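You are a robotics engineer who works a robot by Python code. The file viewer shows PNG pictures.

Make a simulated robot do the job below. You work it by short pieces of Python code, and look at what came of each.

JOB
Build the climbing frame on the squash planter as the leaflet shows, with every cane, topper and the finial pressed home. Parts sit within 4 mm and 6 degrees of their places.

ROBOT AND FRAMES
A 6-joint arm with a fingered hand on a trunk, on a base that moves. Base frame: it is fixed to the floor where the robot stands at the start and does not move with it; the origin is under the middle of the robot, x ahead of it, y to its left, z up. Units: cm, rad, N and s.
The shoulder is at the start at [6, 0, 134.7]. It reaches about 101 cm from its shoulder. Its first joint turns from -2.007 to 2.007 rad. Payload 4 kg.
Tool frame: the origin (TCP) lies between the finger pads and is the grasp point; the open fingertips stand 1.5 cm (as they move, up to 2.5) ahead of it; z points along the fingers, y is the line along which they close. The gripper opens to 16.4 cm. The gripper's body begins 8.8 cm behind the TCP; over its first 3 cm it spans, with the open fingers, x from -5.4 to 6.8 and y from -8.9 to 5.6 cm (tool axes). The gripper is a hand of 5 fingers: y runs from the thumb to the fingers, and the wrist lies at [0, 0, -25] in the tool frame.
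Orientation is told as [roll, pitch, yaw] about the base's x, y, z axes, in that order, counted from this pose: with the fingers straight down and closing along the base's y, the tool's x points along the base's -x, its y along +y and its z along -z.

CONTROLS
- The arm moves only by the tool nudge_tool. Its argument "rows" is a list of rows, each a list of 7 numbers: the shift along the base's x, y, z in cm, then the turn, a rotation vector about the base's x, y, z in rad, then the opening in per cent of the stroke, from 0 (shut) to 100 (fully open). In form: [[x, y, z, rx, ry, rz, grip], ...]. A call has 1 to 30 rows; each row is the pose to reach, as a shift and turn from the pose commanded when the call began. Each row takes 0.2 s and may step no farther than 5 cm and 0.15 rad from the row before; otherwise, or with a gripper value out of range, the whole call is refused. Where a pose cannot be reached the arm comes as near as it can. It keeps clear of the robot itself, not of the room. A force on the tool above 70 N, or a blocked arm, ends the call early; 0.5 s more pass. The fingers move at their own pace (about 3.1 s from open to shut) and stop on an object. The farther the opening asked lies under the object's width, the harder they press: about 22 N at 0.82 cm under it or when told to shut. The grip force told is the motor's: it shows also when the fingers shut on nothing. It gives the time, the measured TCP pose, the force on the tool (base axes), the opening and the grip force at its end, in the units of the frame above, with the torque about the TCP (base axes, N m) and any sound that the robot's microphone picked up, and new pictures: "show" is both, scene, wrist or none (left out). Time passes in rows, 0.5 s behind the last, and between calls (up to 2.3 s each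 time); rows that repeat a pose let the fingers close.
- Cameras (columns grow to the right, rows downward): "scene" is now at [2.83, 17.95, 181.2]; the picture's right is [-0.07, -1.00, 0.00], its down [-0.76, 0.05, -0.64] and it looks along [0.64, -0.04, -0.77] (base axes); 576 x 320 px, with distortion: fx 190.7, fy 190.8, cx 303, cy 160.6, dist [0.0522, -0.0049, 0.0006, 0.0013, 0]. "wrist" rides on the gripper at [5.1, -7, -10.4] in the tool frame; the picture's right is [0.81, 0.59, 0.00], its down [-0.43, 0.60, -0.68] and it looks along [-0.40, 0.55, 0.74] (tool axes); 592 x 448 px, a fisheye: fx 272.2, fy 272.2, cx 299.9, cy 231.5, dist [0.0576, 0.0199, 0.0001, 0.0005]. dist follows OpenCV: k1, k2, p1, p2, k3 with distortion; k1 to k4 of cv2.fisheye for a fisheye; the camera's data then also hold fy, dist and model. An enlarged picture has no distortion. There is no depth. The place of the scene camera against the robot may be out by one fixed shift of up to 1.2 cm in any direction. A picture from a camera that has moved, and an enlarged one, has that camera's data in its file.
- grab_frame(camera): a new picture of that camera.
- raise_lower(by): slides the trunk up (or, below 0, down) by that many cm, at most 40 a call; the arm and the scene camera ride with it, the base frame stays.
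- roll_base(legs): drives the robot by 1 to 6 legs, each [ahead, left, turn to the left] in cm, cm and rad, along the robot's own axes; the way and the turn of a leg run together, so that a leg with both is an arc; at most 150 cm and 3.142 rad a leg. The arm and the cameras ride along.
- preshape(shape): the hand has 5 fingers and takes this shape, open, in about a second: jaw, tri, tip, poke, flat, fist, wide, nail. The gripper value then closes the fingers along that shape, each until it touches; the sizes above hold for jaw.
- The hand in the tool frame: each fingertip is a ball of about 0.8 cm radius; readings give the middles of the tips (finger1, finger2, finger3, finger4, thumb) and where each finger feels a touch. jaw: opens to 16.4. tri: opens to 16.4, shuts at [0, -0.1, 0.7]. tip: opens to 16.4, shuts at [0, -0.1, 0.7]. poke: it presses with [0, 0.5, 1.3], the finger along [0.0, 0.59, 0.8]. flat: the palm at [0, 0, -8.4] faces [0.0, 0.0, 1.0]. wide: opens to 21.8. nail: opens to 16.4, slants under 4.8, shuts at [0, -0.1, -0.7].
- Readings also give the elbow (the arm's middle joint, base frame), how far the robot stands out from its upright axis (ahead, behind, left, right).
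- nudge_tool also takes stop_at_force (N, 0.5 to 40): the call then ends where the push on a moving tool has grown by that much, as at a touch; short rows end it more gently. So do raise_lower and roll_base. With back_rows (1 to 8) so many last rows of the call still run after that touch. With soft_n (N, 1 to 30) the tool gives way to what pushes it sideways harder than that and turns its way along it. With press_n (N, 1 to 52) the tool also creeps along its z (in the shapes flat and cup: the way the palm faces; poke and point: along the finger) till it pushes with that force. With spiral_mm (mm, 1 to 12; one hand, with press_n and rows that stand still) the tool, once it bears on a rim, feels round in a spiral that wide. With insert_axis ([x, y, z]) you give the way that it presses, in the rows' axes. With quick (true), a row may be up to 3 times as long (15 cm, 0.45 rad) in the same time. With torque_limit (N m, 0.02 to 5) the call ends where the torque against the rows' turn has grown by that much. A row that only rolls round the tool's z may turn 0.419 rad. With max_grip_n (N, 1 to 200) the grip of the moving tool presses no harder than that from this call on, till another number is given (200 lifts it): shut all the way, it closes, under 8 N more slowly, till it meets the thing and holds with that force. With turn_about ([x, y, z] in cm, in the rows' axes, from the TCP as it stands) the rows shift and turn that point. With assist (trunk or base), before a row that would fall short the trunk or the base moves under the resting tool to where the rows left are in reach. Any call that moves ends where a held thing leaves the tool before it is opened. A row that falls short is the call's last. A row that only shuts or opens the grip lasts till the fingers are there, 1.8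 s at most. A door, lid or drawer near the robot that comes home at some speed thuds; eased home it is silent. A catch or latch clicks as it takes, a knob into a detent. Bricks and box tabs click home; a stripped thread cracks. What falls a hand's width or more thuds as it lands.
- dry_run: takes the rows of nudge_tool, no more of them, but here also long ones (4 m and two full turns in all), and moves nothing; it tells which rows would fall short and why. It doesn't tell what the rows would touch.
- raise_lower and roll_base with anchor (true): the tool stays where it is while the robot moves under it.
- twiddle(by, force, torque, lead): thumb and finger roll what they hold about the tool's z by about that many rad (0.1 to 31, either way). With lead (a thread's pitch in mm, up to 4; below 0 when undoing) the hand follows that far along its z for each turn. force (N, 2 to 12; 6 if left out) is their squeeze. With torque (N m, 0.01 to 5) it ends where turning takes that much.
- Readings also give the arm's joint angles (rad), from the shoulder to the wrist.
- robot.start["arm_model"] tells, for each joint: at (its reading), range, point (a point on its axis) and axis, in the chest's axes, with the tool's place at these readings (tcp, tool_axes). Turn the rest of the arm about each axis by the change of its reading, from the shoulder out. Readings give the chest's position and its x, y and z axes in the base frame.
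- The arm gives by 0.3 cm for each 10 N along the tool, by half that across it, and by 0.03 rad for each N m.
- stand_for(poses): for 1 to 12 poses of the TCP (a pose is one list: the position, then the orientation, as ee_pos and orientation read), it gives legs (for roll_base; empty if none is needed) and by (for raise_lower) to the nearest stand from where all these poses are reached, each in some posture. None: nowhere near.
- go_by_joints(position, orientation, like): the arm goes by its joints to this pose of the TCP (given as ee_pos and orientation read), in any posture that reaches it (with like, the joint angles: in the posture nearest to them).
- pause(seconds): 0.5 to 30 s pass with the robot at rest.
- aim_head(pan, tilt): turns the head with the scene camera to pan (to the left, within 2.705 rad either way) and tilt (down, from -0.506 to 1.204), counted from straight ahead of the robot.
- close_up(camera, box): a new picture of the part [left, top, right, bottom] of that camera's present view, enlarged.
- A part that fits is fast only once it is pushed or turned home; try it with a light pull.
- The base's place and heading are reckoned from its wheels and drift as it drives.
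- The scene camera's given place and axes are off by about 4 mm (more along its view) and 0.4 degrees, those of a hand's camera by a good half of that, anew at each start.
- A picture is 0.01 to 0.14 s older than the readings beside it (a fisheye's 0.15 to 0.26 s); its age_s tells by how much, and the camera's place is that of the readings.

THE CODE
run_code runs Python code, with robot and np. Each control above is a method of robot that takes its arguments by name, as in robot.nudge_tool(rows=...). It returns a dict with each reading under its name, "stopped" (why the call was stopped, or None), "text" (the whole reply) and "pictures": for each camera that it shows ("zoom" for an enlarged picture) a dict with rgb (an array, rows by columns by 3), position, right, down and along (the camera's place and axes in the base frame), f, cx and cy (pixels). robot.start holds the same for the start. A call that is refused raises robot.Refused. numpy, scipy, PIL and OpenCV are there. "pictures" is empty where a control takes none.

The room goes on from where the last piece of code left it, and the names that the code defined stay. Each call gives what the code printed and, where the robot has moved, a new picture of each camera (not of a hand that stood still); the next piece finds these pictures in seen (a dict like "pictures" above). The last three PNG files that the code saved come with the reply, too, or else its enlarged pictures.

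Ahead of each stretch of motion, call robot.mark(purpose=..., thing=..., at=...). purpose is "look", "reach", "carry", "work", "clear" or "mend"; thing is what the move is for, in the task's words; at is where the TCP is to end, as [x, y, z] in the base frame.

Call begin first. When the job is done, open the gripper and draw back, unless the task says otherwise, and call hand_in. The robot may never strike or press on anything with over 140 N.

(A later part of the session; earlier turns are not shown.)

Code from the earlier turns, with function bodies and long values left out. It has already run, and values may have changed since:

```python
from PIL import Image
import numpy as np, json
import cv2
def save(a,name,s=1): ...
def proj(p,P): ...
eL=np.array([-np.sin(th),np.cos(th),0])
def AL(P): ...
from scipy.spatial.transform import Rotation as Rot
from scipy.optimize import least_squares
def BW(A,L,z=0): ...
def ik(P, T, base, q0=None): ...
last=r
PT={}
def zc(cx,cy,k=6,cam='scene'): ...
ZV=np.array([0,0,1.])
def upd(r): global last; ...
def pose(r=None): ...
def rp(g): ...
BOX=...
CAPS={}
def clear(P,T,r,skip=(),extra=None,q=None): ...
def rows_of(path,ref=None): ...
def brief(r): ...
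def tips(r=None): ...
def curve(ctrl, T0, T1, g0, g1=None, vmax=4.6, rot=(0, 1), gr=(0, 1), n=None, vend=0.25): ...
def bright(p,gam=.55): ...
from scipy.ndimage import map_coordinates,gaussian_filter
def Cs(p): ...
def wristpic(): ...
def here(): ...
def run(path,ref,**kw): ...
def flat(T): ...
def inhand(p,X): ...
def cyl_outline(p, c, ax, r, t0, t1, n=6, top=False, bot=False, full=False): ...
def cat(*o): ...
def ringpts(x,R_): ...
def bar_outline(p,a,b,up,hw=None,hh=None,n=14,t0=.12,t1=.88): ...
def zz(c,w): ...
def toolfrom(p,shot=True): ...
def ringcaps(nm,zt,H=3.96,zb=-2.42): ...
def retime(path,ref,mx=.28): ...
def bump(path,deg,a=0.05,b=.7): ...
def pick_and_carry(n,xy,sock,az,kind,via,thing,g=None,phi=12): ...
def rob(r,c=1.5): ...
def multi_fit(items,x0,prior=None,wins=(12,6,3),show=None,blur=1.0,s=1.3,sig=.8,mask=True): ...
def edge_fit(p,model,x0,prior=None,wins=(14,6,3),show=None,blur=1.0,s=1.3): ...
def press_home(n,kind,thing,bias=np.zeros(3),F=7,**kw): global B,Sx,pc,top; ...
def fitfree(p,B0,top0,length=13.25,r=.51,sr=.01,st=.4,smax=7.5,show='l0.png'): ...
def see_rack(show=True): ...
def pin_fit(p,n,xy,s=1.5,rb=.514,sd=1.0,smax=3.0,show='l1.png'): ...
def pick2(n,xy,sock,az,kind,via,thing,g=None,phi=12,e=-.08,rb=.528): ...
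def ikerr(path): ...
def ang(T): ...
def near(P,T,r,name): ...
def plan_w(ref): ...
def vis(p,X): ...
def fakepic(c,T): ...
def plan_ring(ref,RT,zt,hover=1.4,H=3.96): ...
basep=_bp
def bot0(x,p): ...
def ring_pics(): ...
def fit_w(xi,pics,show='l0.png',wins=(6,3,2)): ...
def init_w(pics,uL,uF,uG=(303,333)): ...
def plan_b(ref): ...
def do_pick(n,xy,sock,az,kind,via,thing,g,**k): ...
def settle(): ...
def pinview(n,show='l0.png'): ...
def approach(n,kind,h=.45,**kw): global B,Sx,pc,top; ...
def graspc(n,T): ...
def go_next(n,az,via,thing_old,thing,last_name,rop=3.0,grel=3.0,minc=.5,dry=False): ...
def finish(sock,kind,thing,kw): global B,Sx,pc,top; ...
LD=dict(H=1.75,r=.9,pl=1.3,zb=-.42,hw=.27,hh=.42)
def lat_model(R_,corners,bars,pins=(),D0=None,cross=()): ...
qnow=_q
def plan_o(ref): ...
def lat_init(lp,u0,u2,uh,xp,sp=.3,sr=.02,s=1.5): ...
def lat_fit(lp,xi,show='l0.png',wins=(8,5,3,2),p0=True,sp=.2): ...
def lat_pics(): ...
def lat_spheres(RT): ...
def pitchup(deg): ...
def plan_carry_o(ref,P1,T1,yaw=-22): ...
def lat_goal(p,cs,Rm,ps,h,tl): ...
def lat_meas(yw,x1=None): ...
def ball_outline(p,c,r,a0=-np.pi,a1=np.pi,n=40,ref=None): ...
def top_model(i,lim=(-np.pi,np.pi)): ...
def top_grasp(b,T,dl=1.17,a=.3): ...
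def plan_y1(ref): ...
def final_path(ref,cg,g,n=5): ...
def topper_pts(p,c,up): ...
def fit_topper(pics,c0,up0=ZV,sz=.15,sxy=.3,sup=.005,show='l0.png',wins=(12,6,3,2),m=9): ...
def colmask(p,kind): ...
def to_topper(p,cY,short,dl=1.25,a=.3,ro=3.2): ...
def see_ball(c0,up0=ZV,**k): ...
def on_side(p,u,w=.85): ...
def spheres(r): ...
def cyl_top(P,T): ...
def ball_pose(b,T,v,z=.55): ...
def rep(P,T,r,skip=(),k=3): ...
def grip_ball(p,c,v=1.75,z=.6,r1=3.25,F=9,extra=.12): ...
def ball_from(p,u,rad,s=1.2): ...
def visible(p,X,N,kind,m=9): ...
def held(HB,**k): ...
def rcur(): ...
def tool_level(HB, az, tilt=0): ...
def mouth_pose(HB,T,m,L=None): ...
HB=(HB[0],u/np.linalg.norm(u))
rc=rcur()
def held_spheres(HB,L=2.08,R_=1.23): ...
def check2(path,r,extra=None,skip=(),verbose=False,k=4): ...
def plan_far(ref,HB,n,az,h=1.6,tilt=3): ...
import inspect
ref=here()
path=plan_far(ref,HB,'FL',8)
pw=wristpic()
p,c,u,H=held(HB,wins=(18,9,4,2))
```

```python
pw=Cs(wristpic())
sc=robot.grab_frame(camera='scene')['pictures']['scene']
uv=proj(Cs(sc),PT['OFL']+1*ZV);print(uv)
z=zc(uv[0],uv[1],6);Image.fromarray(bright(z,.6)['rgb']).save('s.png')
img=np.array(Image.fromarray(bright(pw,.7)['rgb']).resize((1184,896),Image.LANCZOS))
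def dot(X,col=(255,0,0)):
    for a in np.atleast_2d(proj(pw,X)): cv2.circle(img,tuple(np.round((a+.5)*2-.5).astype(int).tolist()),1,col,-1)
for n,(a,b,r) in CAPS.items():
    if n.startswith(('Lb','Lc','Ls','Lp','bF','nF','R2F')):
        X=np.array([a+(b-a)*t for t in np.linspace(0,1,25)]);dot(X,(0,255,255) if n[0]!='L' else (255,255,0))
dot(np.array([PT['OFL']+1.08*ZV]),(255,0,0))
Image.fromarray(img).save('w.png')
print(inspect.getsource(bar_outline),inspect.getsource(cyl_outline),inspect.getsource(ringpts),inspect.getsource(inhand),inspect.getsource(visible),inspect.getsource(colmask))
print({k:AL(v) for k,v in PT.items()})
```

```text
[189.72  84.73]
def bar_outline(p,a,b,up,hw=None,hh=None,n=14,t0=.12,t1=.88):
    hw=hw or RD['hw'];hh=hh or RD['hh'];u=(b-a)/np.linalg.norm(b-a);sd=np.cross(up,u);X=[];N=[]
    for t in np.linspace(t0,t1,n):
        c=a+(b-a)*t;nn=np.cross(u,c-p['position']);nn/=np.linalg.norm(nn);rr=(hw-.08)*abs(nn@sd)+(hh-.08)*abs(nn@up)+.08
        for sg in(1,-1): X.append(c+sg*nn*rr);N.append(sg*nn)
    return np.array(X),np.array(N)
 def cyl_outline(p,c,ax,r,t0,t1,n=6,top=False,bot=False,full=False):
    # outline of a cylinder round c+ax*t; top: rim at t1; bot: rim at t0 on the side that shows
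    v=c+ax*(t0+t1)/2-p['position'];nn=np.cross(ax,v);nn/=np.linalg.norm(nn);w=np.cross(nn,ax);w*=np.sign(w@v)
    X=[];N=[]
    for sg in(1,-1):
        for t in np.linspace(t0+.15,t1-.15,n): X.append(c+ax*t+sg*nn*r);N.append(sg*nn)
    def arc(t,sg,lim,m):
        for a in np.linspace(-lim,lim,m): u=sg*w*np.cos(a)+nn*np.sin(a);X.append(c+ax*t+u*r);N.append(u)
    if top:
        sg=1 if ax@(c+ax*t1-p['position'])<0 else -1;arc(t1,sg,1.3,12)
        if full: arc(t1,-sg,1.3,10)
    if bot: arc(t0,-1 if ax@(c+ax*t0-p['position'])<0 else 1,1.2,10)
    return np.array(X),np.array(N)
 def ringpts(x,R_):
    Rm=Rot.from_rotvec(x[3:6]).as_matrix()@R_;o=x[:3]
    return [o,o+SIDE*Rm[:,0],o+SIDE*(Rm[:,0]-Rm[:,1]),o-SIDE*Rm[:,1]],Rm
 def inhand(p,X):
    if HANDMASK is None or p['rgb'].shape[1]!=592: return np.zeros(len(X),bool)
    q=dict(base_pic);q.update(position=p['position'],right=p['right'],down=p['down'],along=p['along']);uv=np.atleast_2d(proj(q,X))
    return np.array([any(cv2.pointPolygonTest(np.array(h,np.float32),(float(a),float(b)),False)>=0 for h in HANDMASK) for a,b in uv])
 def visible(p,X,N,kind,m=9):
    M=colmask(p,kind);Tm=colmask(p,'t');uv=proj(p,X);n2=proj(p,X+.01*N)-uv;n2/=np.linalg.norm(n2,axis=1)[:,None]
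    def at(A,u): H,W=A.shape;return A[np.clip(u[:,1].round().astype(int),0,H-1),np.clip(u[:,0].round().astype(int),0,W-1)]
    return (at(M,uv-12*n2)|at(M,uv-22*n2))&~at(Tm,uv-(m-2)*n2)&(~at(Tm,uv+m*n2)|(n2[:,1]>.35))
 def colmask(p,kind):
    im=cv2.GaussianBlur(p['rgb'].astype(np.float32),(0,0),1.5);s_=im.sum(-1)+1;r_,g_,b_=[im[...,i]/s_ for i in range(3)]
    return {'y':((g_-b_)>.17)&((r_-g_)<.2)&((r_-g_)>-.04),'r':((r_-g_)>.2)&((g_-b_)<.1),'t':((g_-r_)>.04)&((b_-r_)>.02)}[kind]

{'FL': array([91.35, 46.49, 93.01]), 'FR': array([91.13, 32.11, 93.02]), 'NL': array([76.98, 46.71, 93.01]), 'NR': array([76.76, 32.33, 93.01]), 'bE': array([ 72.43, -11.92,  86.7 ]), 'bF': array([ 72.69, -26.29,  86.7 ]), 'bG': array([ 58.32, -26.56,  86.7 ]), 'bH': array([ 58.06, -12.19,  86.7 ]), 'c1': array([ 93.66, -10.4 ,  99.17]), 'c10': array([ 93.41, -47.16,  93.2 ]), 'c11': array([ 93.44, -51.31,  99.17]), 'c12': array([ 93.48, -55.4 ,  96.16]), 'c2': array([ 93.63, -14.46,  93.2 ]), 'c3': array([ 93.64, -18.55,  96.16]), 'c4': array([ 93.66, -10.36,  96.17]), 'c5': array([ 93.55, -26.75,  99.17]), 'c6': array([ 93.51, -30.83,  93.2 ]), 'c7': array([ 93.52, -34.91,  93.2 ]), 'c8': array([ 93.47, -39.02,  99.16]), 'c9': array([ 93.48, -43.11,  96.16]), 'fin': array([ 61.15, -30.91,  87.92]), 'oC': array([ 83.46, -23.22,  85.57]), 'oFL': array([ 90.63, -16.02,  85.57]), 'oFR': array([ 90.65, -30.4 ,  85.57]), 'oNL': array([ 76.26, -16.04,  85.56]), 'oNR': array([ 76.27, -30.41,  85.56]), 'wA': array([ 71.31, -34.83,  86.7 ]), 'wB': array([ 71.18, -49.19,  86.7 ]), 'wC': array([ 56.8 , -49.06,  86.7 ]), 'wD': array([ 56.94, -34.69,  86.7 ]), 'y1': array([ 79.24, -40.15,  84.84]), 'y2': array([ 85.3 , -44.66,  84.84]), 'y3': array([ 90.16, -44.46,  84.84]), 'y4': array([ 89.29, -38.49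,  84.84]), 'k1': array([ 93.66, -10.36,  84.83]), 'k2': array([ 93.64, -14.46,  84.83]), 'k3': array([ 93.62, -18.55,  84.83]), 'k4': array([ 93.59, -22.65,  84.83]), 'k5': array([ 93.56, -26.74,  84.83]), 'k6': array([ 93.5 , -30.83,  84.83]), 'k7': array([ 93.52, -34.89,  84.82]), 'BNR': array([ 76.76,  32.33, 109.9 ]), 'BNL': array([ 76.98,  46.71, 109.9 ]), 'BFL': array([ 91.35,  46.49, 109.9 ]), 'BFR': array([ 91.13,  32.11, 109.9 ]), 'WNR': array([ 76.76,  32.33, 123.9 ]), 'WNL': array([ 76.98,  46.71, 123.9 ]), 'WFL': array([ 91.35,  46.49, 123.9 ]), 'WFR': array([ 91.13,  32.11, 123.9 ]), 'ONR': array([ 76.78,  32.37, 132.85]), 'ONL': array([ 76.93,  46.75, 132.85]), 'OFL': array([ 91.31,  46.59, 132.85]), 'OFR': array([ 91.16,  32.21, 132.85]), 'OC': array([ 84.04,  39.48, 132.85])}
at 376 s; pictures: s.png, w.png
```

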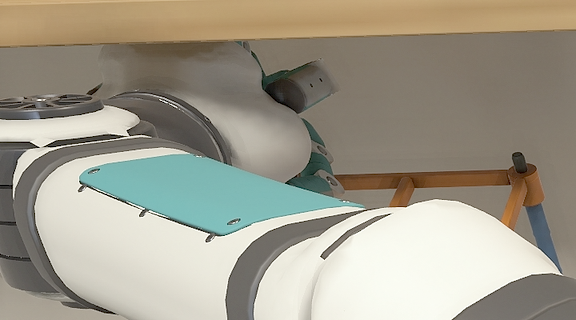

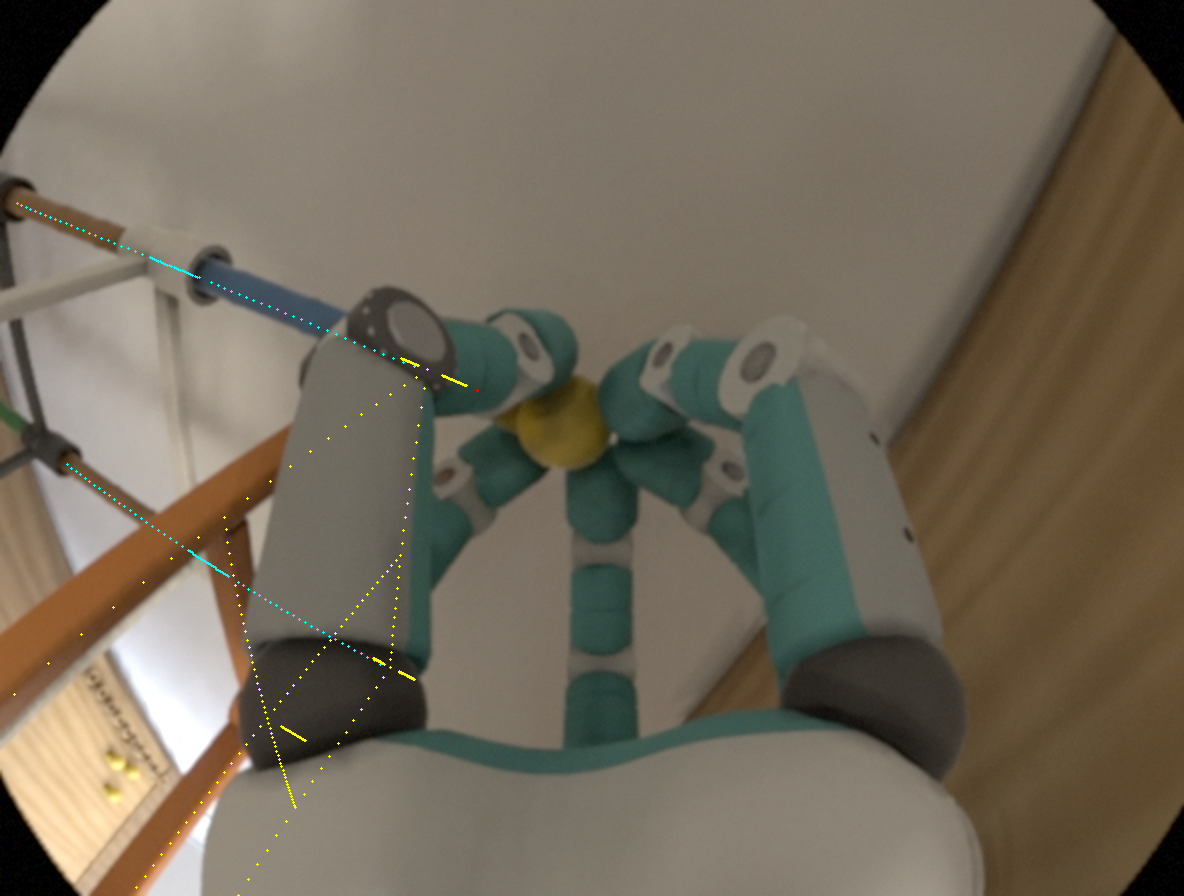

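```python
za=zz((85,270),150);zb_=zz((120,150),130);zc_=zz((95,385),120)
def mk(parts):
    def m(x,p):
        Rm=Rot.from_rotvec(x[3:6]).as_matrix();o=PT['OFL'];W=lambda X:o+x[:3]+Rm@(X-o);up=Rm@ZV;out=[]
        for kind,a,b,t0,t1,n in parts:
            if kind=='bar': out.append(bar_outline(p,W(a+LD['zb']*ZV),W(b+LD['zb']*ZV),up,LD['hw'],LD['hh'],n=n,t0=t0,t1=t1))
            else:
                A_,B_=W(a),W(b);l=np.linalg.norm(B_-A_);out.append(cyl_outline(p,A_,(B_-A_)/l,kind,t0*l,t1*l,n=n))
        return cat(*out)
    return m
O=lambda n:PT['O'+n]
print({k:(AL(v[0]),AL(v[1]),v[2]) for k,v in CAPS.items() if k in('bFL','Lc1','Lc0','Lb1','nFL','R2FL')})
def showm(pics,parts,x,fn):
    out=[]
    for p in pics:
        img=bright(p,.6)['rgb'].copy();X,N=mk(parts)(x,p)
        for a in proj(p,X): cv2.circle(img,tuple(np.round(a).astype(int).tolist()),2,(255,0,0),-1)
        out.append(img)
    Hm=max(a.shape[0] for a in out);Image.fromarray(np.hstack([np.pad(a,((0,Hm-a.shape[0]),(0,0),(0,0))) for a in out])).save(fn)
mid=lambda a,b:(O(a)+O(b))/2
parts=[('bar',O('NL'),O('FL'),.25,.55,16),('bar',mid('NL','FL'),O('C'),.15,.7,10),('bar',mid('NL','NR'),O('C'),.3,.8,10),(.45,PT['WFL'],O('FL')-1*ZV,.08,.5,10)]
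showm([za,zb_,zc_],parts,np.r_[.25*eL,0,0,0],'l0.png')
```

```text
{'nFL': (array([ 91.35,  46.49, 109.9 ]), array([ 91.35,  46.49, 121.  ]), 0.5), 'R2FL': (array([ 91.35,  46.49, 120.54]), array([ 91.35,  46.49, 123.3 ]), 1.04), 'bFL': (array([ 91.35,  46.49, 123.9 ]), array([ 91.35,  46.49, 131.95]), 0.5), 'Lc0': (array([ 76.86,  39.56, 132.4 ]), array([ 84.04,  39.48, 132.4 ]), 0.42), 'Lb1': (array([ 76.93,  46.75, 132.4 ]), array([ 91.31,  46.59, 132.4 ]), 0.42), 'Lc1': (array([ 84.12,  46.67, 132.4 ]), array([ 84.04,  39.48, 132.4 ]), 0.42)}
at 376 s; pictures: l0.png
```

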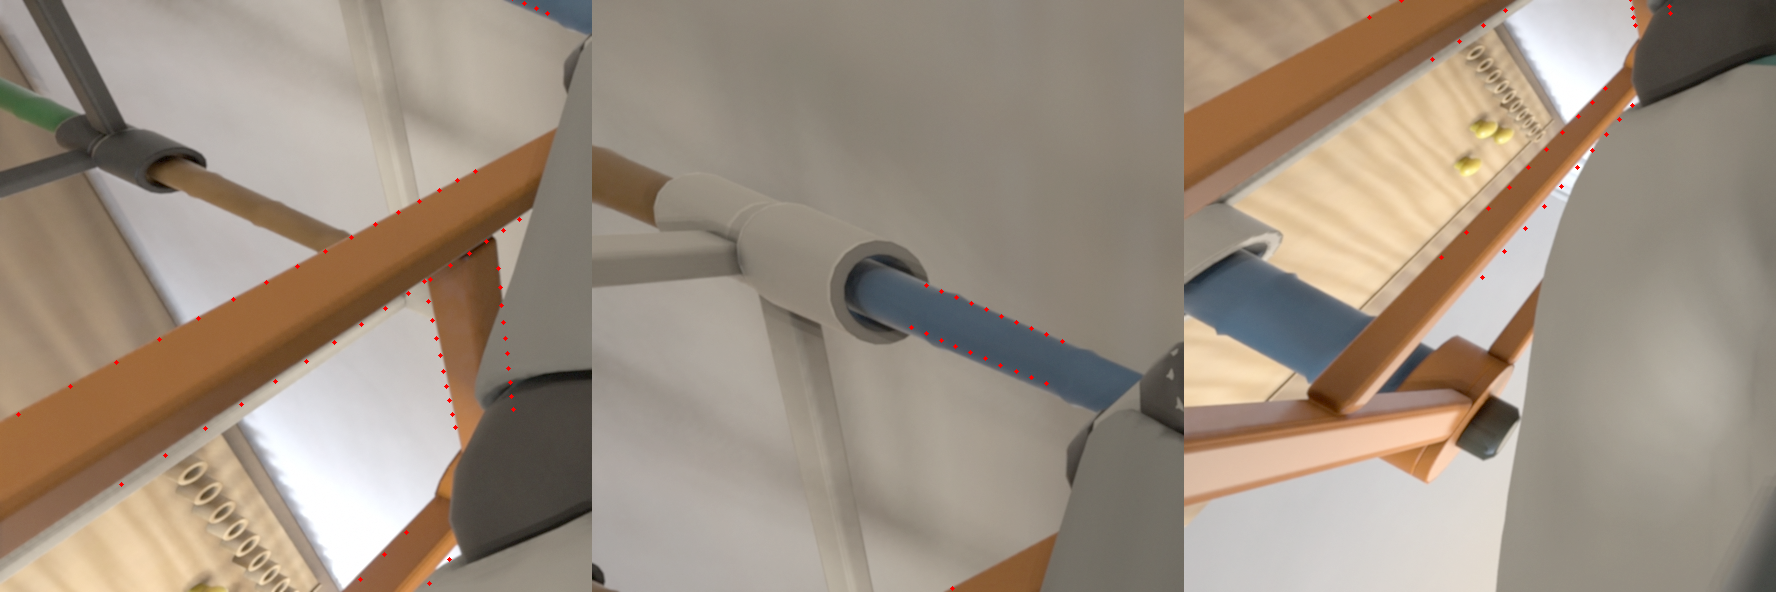

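```python
def mk(parts):
    def m(x,p):
        Rm=Rot.from_rotvec(x[3:6]).as_matrix();o=PT['OFL'];W=lambda X:o+x[:3]+Rm@(X-o);up=Rm@ZV;out=[]
        for kind,a,b,t0,t1,n in parts:
            if kind=='bar': out.append(bar_outline(p,W(a+LD['zb']*ZV),W(b+LD['zb']*ZV),up,LD['hw'],LD['hh'],n=n,t0=t0,t1=t1))
            elif kind=='x': out.append(bar_outline(p,W(a+x[6]*ZV),W(b+x[6]*ZV),up,x[7],x[8],n=n,t0=t0,t1=t1))
            elif kind=='xl':
                X,N=bar_outline(p,W(a+x[6]*ZV),W(b+x[6]*ZV),up,x[7],x[8],n=n,t0=t0,t1=t1);k=(proj(p,X+.01*N)-proj(p,X))[:,0]<0;out.append((X[k],N[k]))
            elif kind=='pin':
                c=W(a);t=cyl_outline(p,c,up,.24,0,LD['pl'],n=0,top=True);out+=[cyl_outline(p,c,up,.36,0.2,LD['pl']-.1,n=4),(t[0][2:10],t[1][2:10])]
            else:
                A_,B_=W(a),W(b);l=np.linalg.norm(B_-A_);out.append(cyl_outline(p,A_,(B_-A_)/l,kind,t0*l,t1*l,n=n))
        return cat(*out)
    return m
pa=[('bar',O('NL'),O('FL'),.25,.55,16),('x',mid('NL','FL'),O('C'),.1,.25,4),('xl',mid('NL','FL'),O('C'),.3,.7,6)]
pb=[(.5,PT['WFL'],O('FL')-1*ZV,.15,.55,10)]
pc=[('x',mid('NL','NR'),O('C'),.15,.75,12),('bar',O('NL'),O('NR'),.36,.46,4),('bar',O('NL'),O('NR'),.58,.85,6),('pin',O('NR'),0,0,0,0)]
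x0=np.r_[.25*eL,0,0,0,-.49,.24,.3]
x,e,n=multi_fit([(za,mk(pa)),(zb_,mk(pb)),(zc_,mk(pc))],x0,lambda y:np.r_[(y[:3]-x0[:3])/.3,y[3:6]/.012,(y[6:]-x0[6:])/.1],wins=(10,6,3,2),show='l0.png',s=1.0,mask=False)
print(AL(x[:3]),AL(x[3:6])*100,x[6:],e,n)
print('mouth - pin',AL(c-2.08*u-PT['OFL']-x[:3]),'ball - pin',AL(c-PT['OFL']-x[:3]))
```

```text
[-0.17  0.21 -0.14] [ 0.96 -0.39  1.77] [-0.44 -0.11  0.58] 0.3900586926294223 112
mouth - pin [0.23 0.05 1.67] ball - pin [ 0.1  -0.02  3.74]
at 376 s; pictures: l0.png
```

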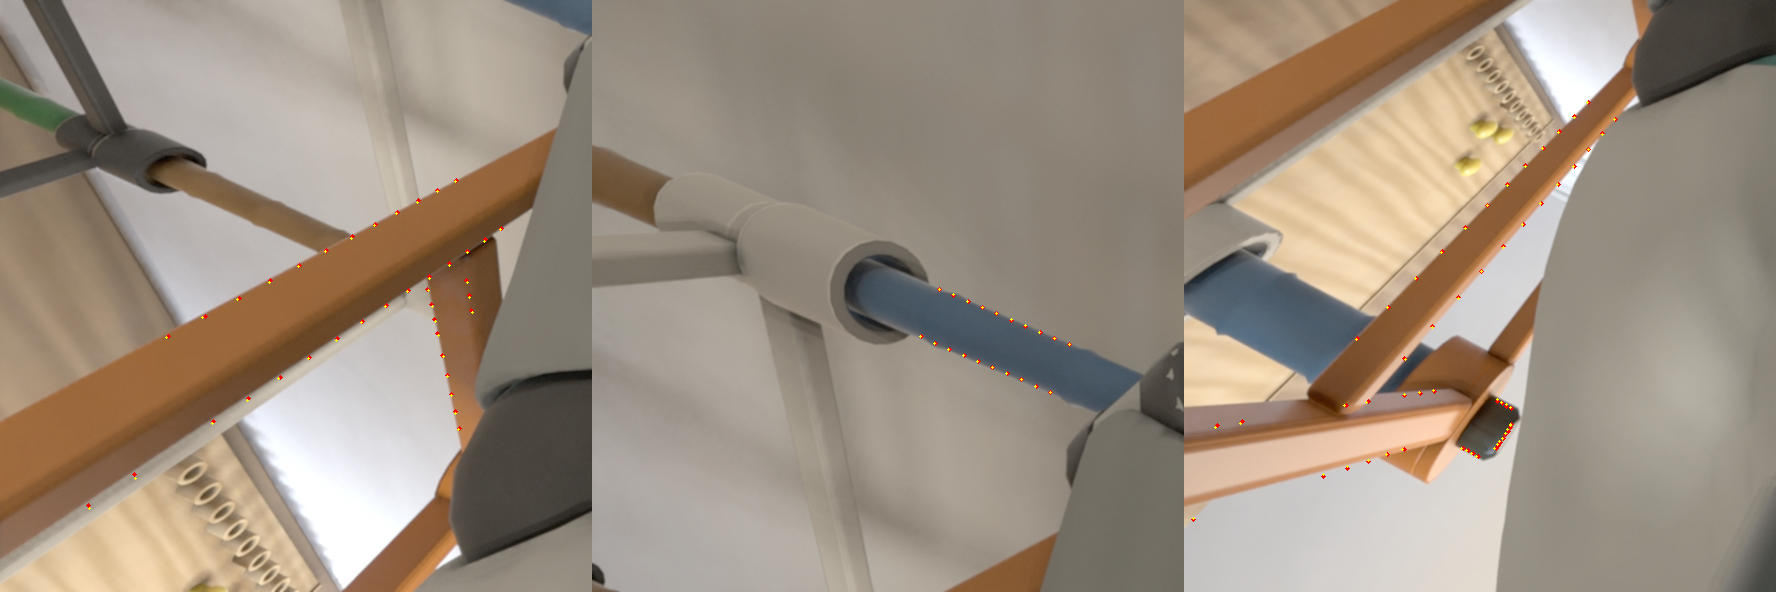

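```python
def feat(p,kind):
    im=cv2.GaussianBlur(p['rgb'].astype(np.float32),(0,0),1.2)+3;r_,g_,b_=[np.log(im[...,i]) for i in range(3)]
    return {'o':r_-g_,'b':b_-r_,'k':-(r_+g_+b_)/6}[kind]
def sfit(items,x0,prior,wins=(14,8,4,3),show='l0.png',sig=.8):
    F=[feat(p,k) for p,m,k in items];x=np.array(x0,float)
    for win in wins:
        E=[]
        for (p,model,_),im in zip(items,F):
            H,W=im.shape;X,N=model(x,p);uv=proj(p,X);n2=proj(p,X+.01*N)-uv;n2/=np.linalg.norm(n2,axis=1)[:,None]+1e-9
            t=np.arange(-win,win+.01,.25);pts=uv[:,None]+t[None,:,None]*n2[:,None]
            pr=map_coordinates(im,[pts[...,1],pts[...,0]],order=1,mode='nearest');gm=-np.gradient(pr,axis=1)
            k=(gm*np.exp(-.3*(t/win)**2)).argmax(1);e=uv+t[k][:,None]*n2
            ok=(uv[:,0]>3)&(uv[:,0]<W-4)&(uv[:,1]>3)&(uv[:,1]<H-4)&(gm.max(1)>.006);E.append((e,n2,ok))
        def raw(y): return np.concatenate([((proj(p,m(y,p)[0])-e)*n2).sum(1)[ok] for (p,m,_),(e,n2,ok) in zip(items,E)])
        o=least_squares(lambda y:np.r_[rob(raw(y),max(1.2,win/4))/sig,prior(y)],x,x_scale='jac');x=o.x
    sd=np.sqrt(np.diag(np.linalg.inv(o.jac.T@o.jac)))
    imgs={}
    for (p,m,_),(e,n2,ok) in zip(items,E):
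        img=imgs.setdefault(id(p),bright(p,.6)['rgb'].copy())
        for a in proj(p,m(x,p)[0])[ok]: cv2.circle(img,tuple(np.round(a).astype(int).tolist()),2,(255,0,0),-1)
        for a in e[ok]: cv2.circle(img,tuple(np.round(a).astype(int).tolist()),1,(0,255,0),-1)
    out=list(imgs.values());Hm=max(a.shape[0] for a in out);Image.fromarray(np.hstack([np.pad(a,((0,Hm-a.shape[0]),(0,0),(0,0))) for a in out])).save(show)
    return x,float(np.median(np.abs(raw(x)))),sd
def mk(parts,o=None):
    o=PT['OFL'] if o is None else o
    def m(x,p):
        Rm=Rot.from_rotvec(x[3:6]).as_matrix();W=lambda X:o+x[:3]+Rm@(X-o);up=Rm@ZV;out=[]
        for kind,a,b,t0,t1,n in parts:
            if kind in('bar','x','xl','xr'):
                zb,hw,hh=x[9:12] if kind=='bar' else x[6:9]
                X,N=bar_outline(p,W(a+zb*ZV),W(b+zb*ZV),up,hw,hh,n=n,t0=t0,t1=t1);d=(proj(p,X+.01*N)-proj(p,X))[:,0]
                k=d<0 if kind=='xl' else d>0 if kind=='xr' else d<1e9;out.append((X[k],N[k]))
            elif kind=='pin':
                c=W(a);t=cyl_outline(p,c,up,.24,0,LD['pl'],n=0,top=True);out+=[cyl_outline(p,c,up,.36,0.35,LD['pl']-.1,n=4),(t[0][2:10],t[1][2:10])]
            else:
                A_,B_=W(a),W(b);l=np.linalg.norm(B_-A_);out.append(cyl_outline(p,A_,(B_-A_)/l,kind,t0*l,t1*l,n=n))
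        return cat(*out)
    return m
pa=[('bar',O('NL'),O('FL'),.25,.46,14),('x',mid('NL','FL'),O('C'),.12,.25,4),('xl',mid('NL','FL'),O('C'),.3,.7,6)]
pc=[('x',mid('NL','NR'),O('C'),.2,.75,12),('bar',O('NL'),O('NR'),.36,.44,4),('bar',O('NL'),O('NR'),.56,.7,4)]
x0=np.r_[.25*eL,0,0,0,-.49,.24,.3,-.49,.26,.43]
pri=lambda y:np.r_[(y[:3]-x0[:3])/.3,y[3:6]/.01,(y[6:]-x0[6:])/np.array([.1,.1,.1,.04,.03,.03])]
x,e,sd=sfit([(za,mk(pa),'o'),(zb_,mk(pb),'b'),(zc_,mk(pc),'o'),(zc_,mk([('pin',O('NR'),0,0,0,0)]),'k')],x0,pri)
print(AL(x[:3]),AL(x[3:6])*100,x[6:],e,sd[:3])
print('mouth - pin',AL(c-2.08*u-PT['OFL']-x[:3]),'ball - pin',AL(c-PT['OFL']-x[:3]))
```

```text
[ 0.12  0.07 -0.18] [ 0.74 -0.01 -0.12] [-0.41  0.25  0.42 -0.49  0.3   0.38] 0.2784894312744723 [0.01 0.01 0.03]
mouth - pin [-0.06  0.18  1.71] ball - pin [-0.18  0.12  3.78]
at 376 s; pictures: l0.png
```

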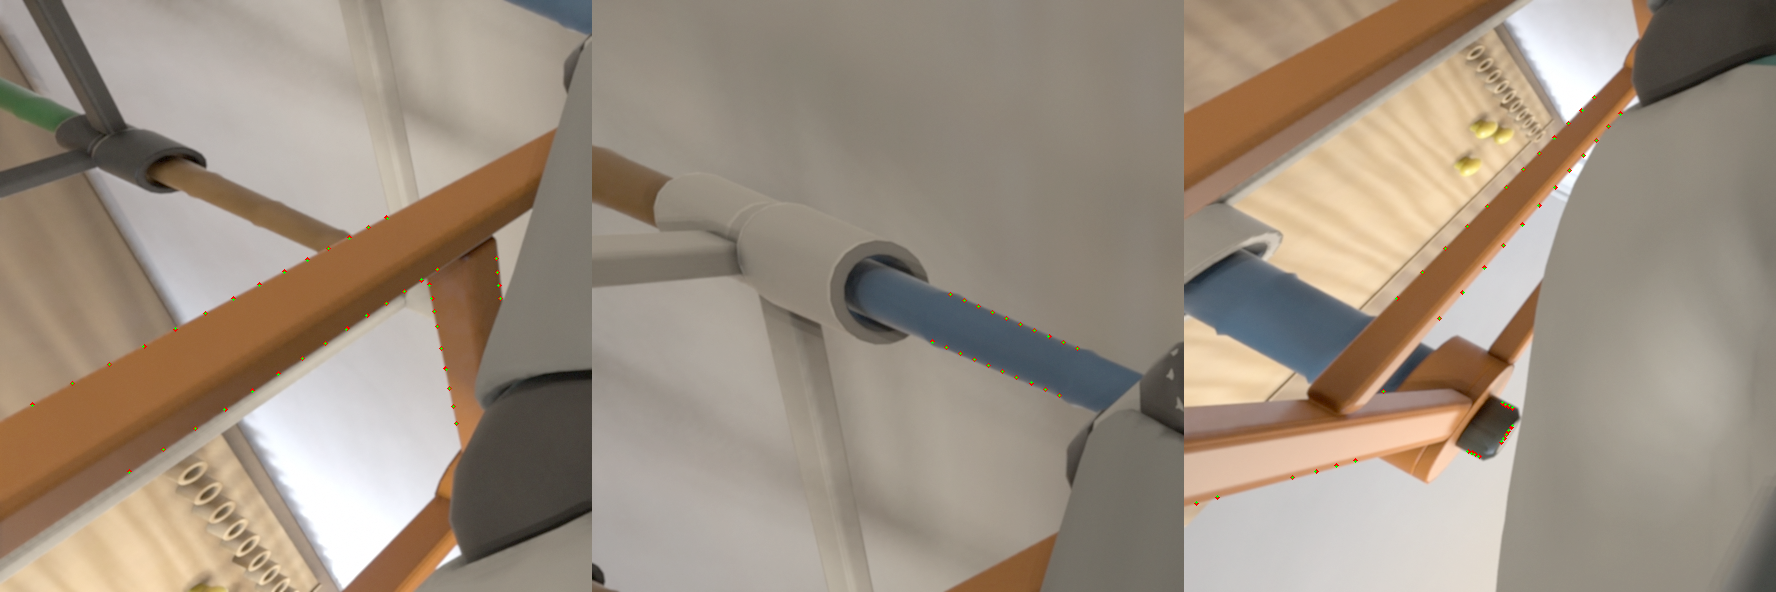

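```python
HB=H
def plan_press(HB,pin,L=2.08,over=.7,step=.3,pl=1.08,keep=0.):
    ref=here();P,T=ref;u=T@HB[1];m0=P+T@(HB[0]-L*HB[1]);h0=(m0-pin)[2]
    ax=np.cross(u,ZV);rv=ax/np.linalg.norm(ax)*np.arcsin(np.linalg.norm(ax))*(1-keep)
    k=max(2,int(np.ceil(np.linalg.norm(rv)/.04)),int(np.ceil((h0-pl-.15)/.5)));path=[]
    for i in range(1,k+1):
        f=i/k;T1=Rot.from_rotvec(rv*f).as_matrix()@T;m=m0+(pin-m0)*min(1,f*1.5);m[2]=pin[2]+h0+(pl+.15-h0)*f
        path.append((mouth_pose(HB,T1,m,L),T1,0))
    for h in np.arange(pl+.15-step,-over-.01,-step): path.append((mouth_pose(HB,T1,pin+h*ZV,L),T1,0))
    return ref,path
pin=PT['OFL']+x[:3]
ref,path=plan_press(HB,pin)
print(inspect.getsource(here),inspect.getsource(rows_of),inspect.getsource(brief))
check2(path,rc,None,verbose=True);print(np.round(rows_of(path,ref),3))
```

```text
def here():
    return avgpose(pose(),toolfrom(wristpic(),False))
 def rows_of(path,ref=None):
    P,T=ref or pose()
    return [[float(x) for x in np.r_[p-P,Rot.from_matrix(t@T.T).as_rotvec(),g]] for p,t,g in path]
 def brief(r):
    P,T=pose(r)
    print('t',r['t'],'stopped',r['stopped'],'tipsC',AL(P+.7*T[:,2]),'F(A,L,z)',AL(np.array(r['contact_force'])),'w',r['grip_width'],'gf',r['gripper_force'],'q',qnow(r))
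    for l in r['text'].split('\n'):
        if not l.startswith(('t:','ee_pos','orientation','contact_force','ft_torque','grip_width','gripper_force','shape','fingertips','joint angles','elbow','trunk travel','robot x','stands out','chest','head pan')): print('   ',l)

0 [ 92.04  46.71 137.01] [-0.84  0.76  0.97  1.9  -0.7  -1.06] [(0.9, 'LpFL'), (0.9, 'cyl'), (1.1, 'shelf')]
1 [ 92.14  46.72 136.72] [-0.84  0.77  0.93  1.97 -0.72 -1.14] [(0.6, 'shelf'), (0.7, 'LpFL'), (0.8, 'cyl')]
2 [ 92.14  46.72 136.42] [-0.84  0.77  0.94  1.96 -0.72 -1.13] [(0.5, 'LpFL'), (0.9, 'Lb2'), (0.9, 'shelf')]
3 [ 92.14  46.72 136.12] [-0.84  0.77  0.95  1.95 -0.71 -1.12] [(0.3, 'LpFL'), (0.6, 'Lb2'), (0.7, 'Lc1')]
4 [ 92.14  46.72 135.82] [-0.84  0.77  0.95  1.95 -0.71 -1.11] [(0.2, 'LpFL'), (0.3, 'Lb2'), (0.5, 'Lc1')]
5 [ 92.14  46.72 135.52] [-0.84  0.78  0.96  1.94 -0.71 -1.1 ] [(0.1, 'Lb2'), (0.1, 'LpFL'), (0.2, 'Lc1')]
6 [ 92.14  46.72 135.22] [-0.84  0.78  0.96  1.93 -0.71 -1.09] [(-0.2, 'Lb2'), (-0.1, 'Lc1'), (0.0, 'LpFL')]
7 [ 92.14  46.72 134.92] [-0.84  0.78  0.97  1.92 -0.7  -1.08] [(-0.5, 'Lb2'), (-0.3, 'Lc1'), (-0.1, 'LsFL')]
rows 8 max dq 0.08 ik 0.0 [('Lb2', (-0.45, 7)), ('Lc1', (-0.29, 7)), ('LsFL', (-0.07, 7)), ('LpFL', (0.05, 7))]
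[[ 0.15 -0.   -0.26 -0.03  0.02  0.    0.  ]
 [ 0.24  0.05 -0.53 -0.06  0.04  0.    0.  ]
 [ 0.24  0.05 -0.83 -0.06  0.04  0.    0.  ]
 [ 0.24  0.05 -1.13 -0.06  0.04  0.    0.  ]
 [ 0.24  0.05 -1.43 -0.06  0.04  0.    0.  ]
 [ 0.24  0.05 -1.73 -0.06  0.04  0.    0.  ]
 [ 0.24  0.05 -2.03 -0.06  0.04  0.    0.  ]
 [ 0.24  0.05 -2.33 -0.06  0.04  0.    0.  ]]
at 376 s; pictures: none, as the robot has not moved
```

```python
def plan_press(HB,pin,L=2.08,over=.7,step=.3,pl=1.08,lev=.75):
    ref=here();P,T=ref;u=T@HB[1];m0=P+T@(HB[0]-L*HB[1]);h0=(m0-pin)[2]
    ax=np.cross(u,ZV);rv=ax/np.linalg.norm(ax)*np.arcsin(np.linalg.norm(ax))
    k=max(2,int(np.ceil(np.linalg.norm(rv)/.04)),int(np.ceil((h0-pl-.15)/.5)));path=[]
    for i in range(1,k+1):
        f=i/k;T1=Rot.from_rotvec(rv*f*lev).as_matrix()@T;m=m0+(pin-m0)*min(1,f*1.5);m[2]=pin[2]+h0+(pl+.15-h0)*f
        path.append((mouth_pose(HB,T1,m,L),T1,0))
    for j,h in enumerate(np.arange(pl+.15-step,-over-.01,-step)):
        T1=Rot.from_rotvec(rv*min(1,lev+(1-lev)*(j+1)/2)).as_matrix()@T;path.append((mouth_pose(HB,T1,pin+h*ZV,L),T1,0))
    return ref,path
ref,path=plan_press(HB,pin);check2(path[:5],rc,None)
def mouth_now(HB,pin,L=2.08):
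    P,T=pose();print('mouth - pin',AL(P+T@(HB[0]-L*HB[1])-pin),'up',AL(T@HB[1]))
robot.mark(purpose='work',thing='yellow topper',at=path[-3][0].tolist())
r=run(path,ref,stop_at_force=7);mouth_now(HB,pin);tips()
```

```text
rows 5 max dq 0.06 ik 0.0 [('LpFL', (0.17, 4)), ('Lb2', (0.34, 4)), ('Lc1', (0.47, 4)), ('LsFL', (0.64, 4))]
t 377.9 stopped stopped in row 5: the force on the tool changed by as much as was asked; the commanded pose now lies on the row's line, as far along as the tool got tipsC [ 92.17  46.6  136.67] F(A,L,z) [ 0.55 -0.71  2.  ] w 3.75 gf 13.0 q [-0.83  0.76  0.96  1.94 -0.71 -1.11]
    touch: [[0.73, -0.25, -0.03], -, [-0.5, 0.7, -0.07], [-1.65, -0.64, 0.35], [-0.16, -1.84, 0.43]]
    joints allow a turn about the tool's z of: [4.014, -1.745]
    stopped in row 5: the force on the tool changed by as much as was asked; the commanded pose now lies on the row's line, as far along as the tool got
mouth - pin [ 0.05 -0.11  1.17] up [-0.01 -0.01  1.  ]
r [1.33 1.21 1.2  2.23 2.38] rel(A,L,z) [array([-0.68,  1.14,  0.78]), array([-0.41, -0.05,  1.44]), array([-0.39, -1.18,  0.67]), array([-0.69, -1.53, -1.5 ]), array([-1.04,  1.28, -1.73])]
at 378 s; pictures: scene, wrist
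```

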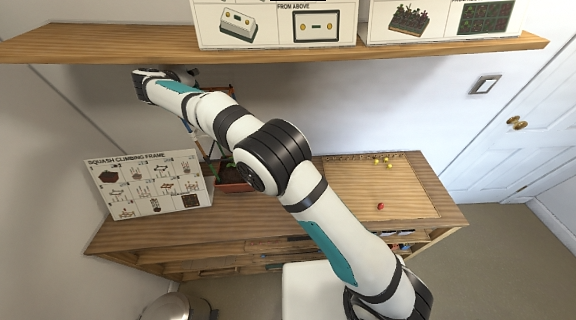

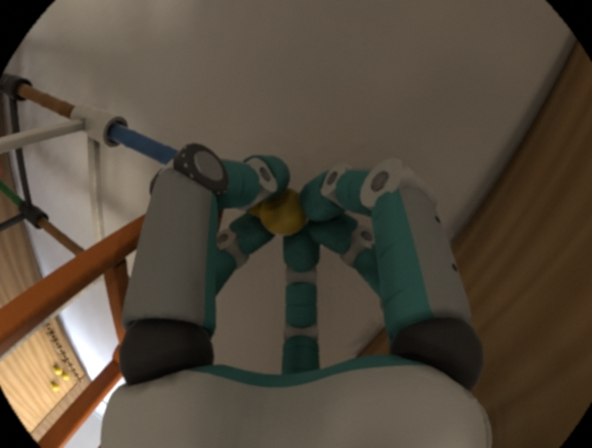

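```python
settle()
p,c,u,H=held(HB,wins=(18,9,4,2));print(H)
Image.open('l0.png').save('l1.png')
za=zz((85,270),150);zb_=zz((120,140),130);zc_=zz((95,385),120)
x0=x.copy();x1,e,sd=sfit([(za,mk(pa),'o'),(zb_,mk(pb),'b'),(zc_,mk(pc),'o'),(zc_,mk([('pin',O('NR'),0,0,0,0)]),'k')],x0,pri,wins=(20,12,6,3))
print(AL(x1[:3]),AL(x1[3:6])*100,x1[6:],e,sd[:3])
print('mouth - pin',AL(c-2.08*u-PT['OFL']-x1[:3]),'ball - pin',AL(c-PT['OFL']-x1[:3]));brief(last)
```

```text
topper seen - start [-0.03  0.    0.08] up [-0.01 -0.01  1.  ] res 0.33 50
ball from centre fw,lf,up [-0.74  0.05 -0.67] in tool [-0.5  -0.74  0.24]
level at phi 20.5 roll 53.1
(array([-0.5 , -0.74,  0.24]), array([ 0.56,  0.75, -0.35]))
[ 0.08  0.04 -0.17] [ 0.62 -0.08  0.13] [-0.4   0.25  0.41 -0.45  0.33  0.36] 0.3216952707290689 [0.01 0.01 0.03]
mouth - pin [ 0.09 -0.08  1.17] ball - pin [ 0.08 -0.1   3.25]
t 378.5 stopped None tipsC [ 92.19  46.57 136.67] F(A,L,z) [ 0.31 -0.04  1.4 ] w 3.74 gf 13.0 q [-0.83  0.76  0.96  1.94 -0.71 -1.11]
    mean force: [-0.15, -0.03, 2.03]
    touch: [[0.73, -0.2, 0.07], -, [-0.46, 0.72, 0.01], [-1.73, -0.6, 0.33], [-0.26, -1.92, 0.43]]
at 378 s; pictures: scene, wrist, l1.png, l0.png
```

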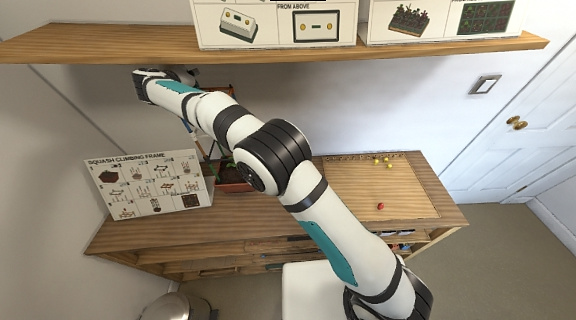

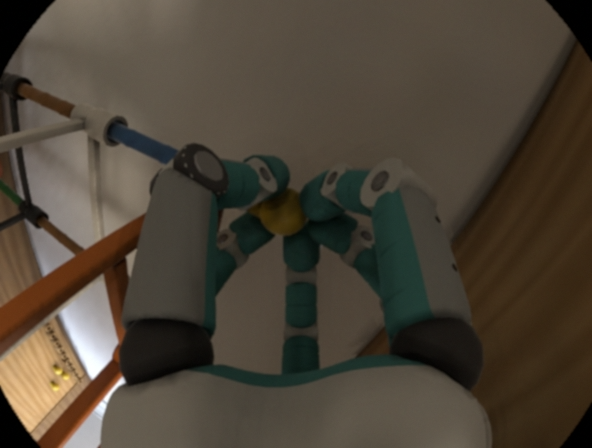

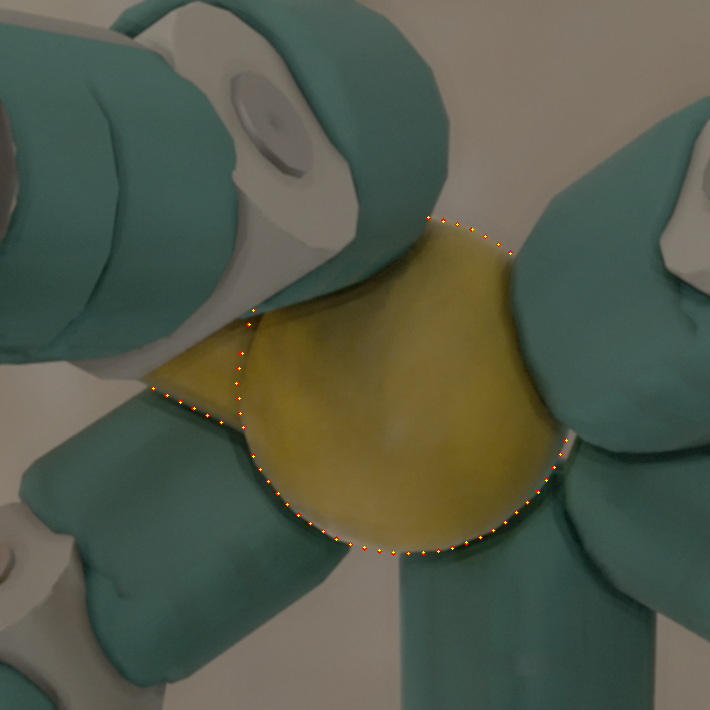

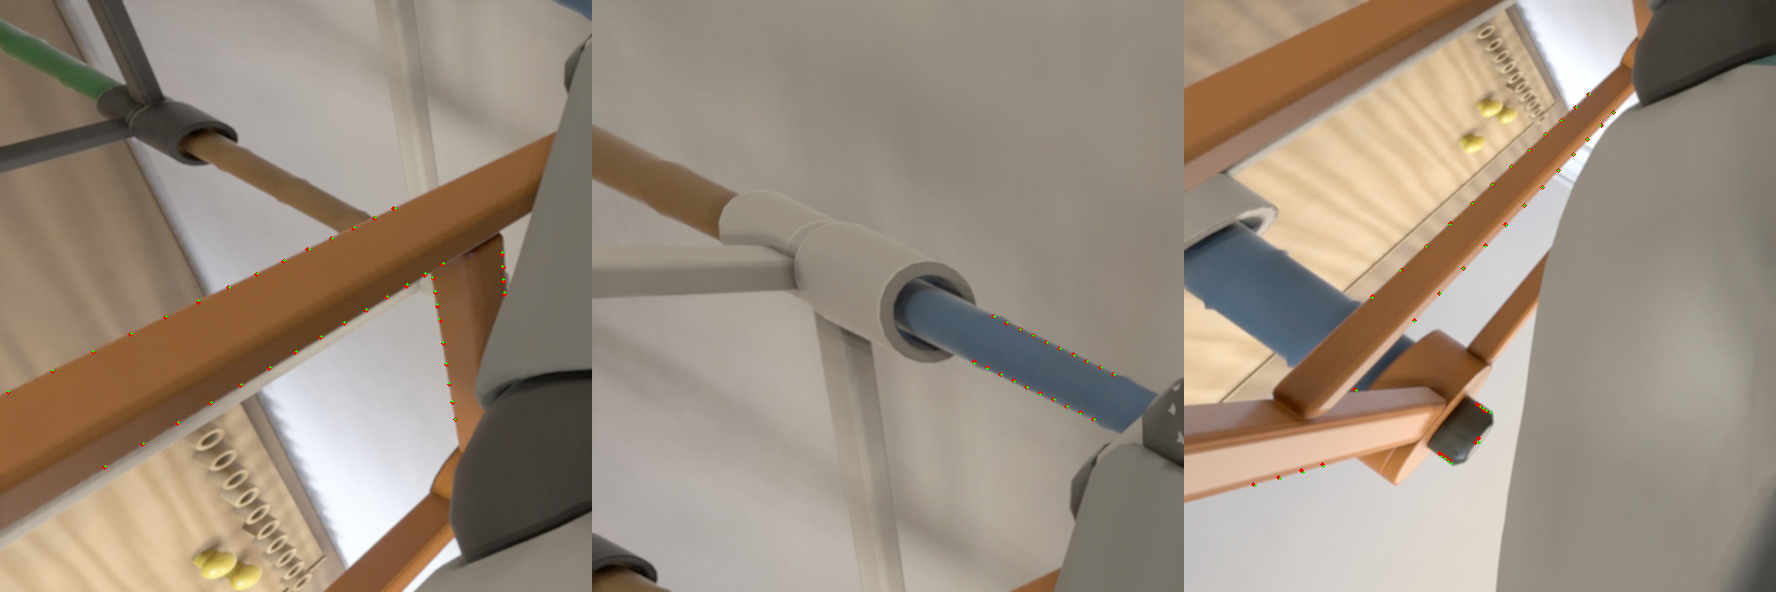

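```python
HB=H;pin=PT['OFL']+x1[:3]
print(AL(p['position']-c))
d=BW(-.24,.19,0);R_=lambda d,g=0:[float(v) for v in np.r_[d,0,0,0,g]]
rows=[R_(.6*d+.1*ZV),R_(d+.1*ZV)]+[R_(d-z*ZV) for z in np.arange(.2,2.0,.3)]
r=upd(robot.nudge_tool(rows=rows,stop_at_force=6));brief(r);mouth_now(HB,pin);tips()
```

```text
[-11.73   6.88   2.12]
t 380.1 stopped stopped in row 5: the force on the tool changed by as much as was asked; the commanded pose now lies on the row's line, as far along as the tool got tipsC [ 92.02  46.69 136.75] F(A,L,z) [0.58 0.28 2.8 ] w 3.65 gf 13.1 q [-0.84  0.76  0.96  1.94 -0.71 -1.11]
    touch: [[0.66, -0.24, -0.03], -, [-0.44, 0.6, 0.05], [-1.67, -0.54, 0.35], [-0.2, -1.9, 0.36]]
    joints allow a turn about the tool's z of: [4.014, -1.745]
    stopped in row 5: the force on the tool changed by as much as was asked; the commanded pose now lies on the row's line, as far along as the tool got
mouth - pin [-0.09  0.03  1.31] up [-0.01 -0.01  1.  ]
r [1.16 1.21 1.2  2.23 2.38] rel(A,L,z) [array([-0.68,  1.  ,  0.65]), array([-0.41, -0.05,  1.44]), array([-0.39, -1.18,  0.67]), array([-0.69, -1.53, -1.5 ]), array([-1.03,  1.28, -1.73])]
at 380 s; pictures: scene, wrist
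```

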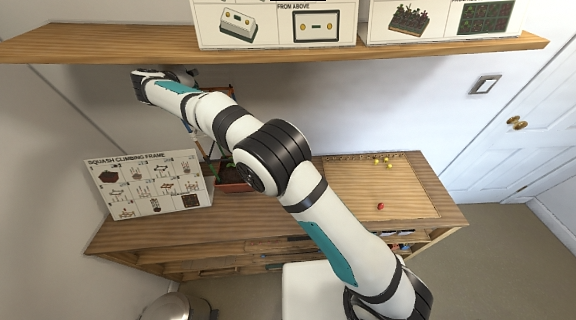

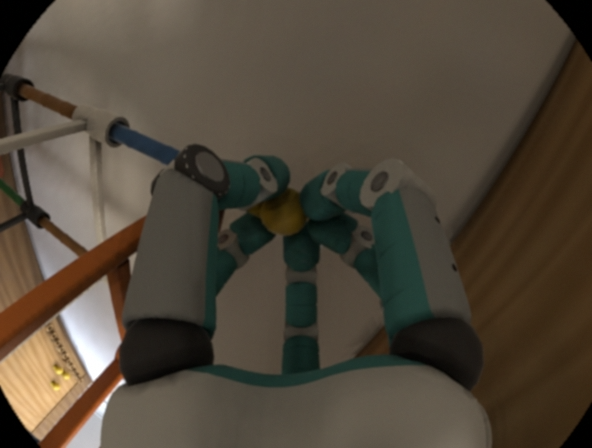

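```python
r=upd(robot.pause(seconds=1.0));print(r['text'])
p,c,u,H=held(HB,wins=(18,9,4,2));print(H)
Image.open('l0.png').save('l1.png')
za=zz((85,270),150);zb_=zz((120,140),130);zc_=zz((95,385),120)
x0=x1.copy();x2,e,sd=sfit([(za,mk(pa),'o'),(zb_,mk(pb),'b'),(zc_,mk(pc),'o'),(zc_,mk([('pin',O('NR'),0,0,0,0)]),'k')],x0,pri,wins=(20,12,6,3))
print(AL(x2[:3]),AL(x2[3:6])*100,x2[6:],e,sd[:3])
print('mouth - pin',AL(c-2.08*u-PT['OFL']-x2[:3]),'ball - pin',AL(c-PT['OFL']-x2[:3]))
z=zz((225,205),110);Image.fromarray(bright(z,.5)['rgb']).save('w.png')
```

```text
t: 381.1
ee_pos: [62.4, 81.4, 137.0]
orientation: [1.141, 0.604, -1.248]
contact_force: [1.7, -0.2, 2.0]
mean force: [0.74, 0.12, 2.62]
ft_torque: [0.0, 0.0, 0.01]
grip_width: 3.65
gripper_force: 12.6
shape: jaw
fingertips: [[1.12, -0.32, -0.03], [0.65, 0.98, -0.08], [-0.62, 1.03, -0.04], [-2.17, -0.51, 0.38], [-0.04, -2.38, 0.49]]
touch: [[0.71, -0.29, 0.01], -, [-0.52, 0.6, 0.04], [-1.71, -0.6, 0.27], [-0.2, -1.81, 0.38]]
joint angles: [-0.838, 0.756, 0.0, 0.96, 1.939, -0.712, -1.108]
elbow: [31.65, 28.96, 147.81]
trunk travel left (down, up): [-77.6, 21.4]
robot x, y, heading: [18.1, 0.7, 0.445]
stands out: [76.1, 33.8, 63.3, 30.8]
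chest position: [18.36, 1.05, 124.7]
chest axes: [[0.9018, 0.4322, -0.0013], [-0.4322, 0.9018, -0.0025], [0.0001, 0.0029, 1.0]]
head pan, tilt: [-0.07, 0.871]
topper seen - start [ 0.04 -0.01 -0.  ] up [-0.   -0.01  1.  ] res 0.32 52
ball from centre fw,lf,up [-0.7   0.03 -0.68] in tool [-0.5  -0.72  0.28]
level at phi 20.4 roll 53.3
(array([-0.5 , -0.72,  0.28]), array([ 0.56,  0.75, -0.35]))
[-0.03  0.06 -0.25] [0.48 0.02 0.62] [-0.38  0.25  0.41 -0.42  0.31  0.37] 0.23155516237944396 [0.01 0.01 0.03]
mouth - pin [-0.01 -0.06  1.2 ] ball - pin [-0.02 -0.07  3.28]
at 381 s; pictures: scene, wrist, l1.png, l0.png, w.png
```

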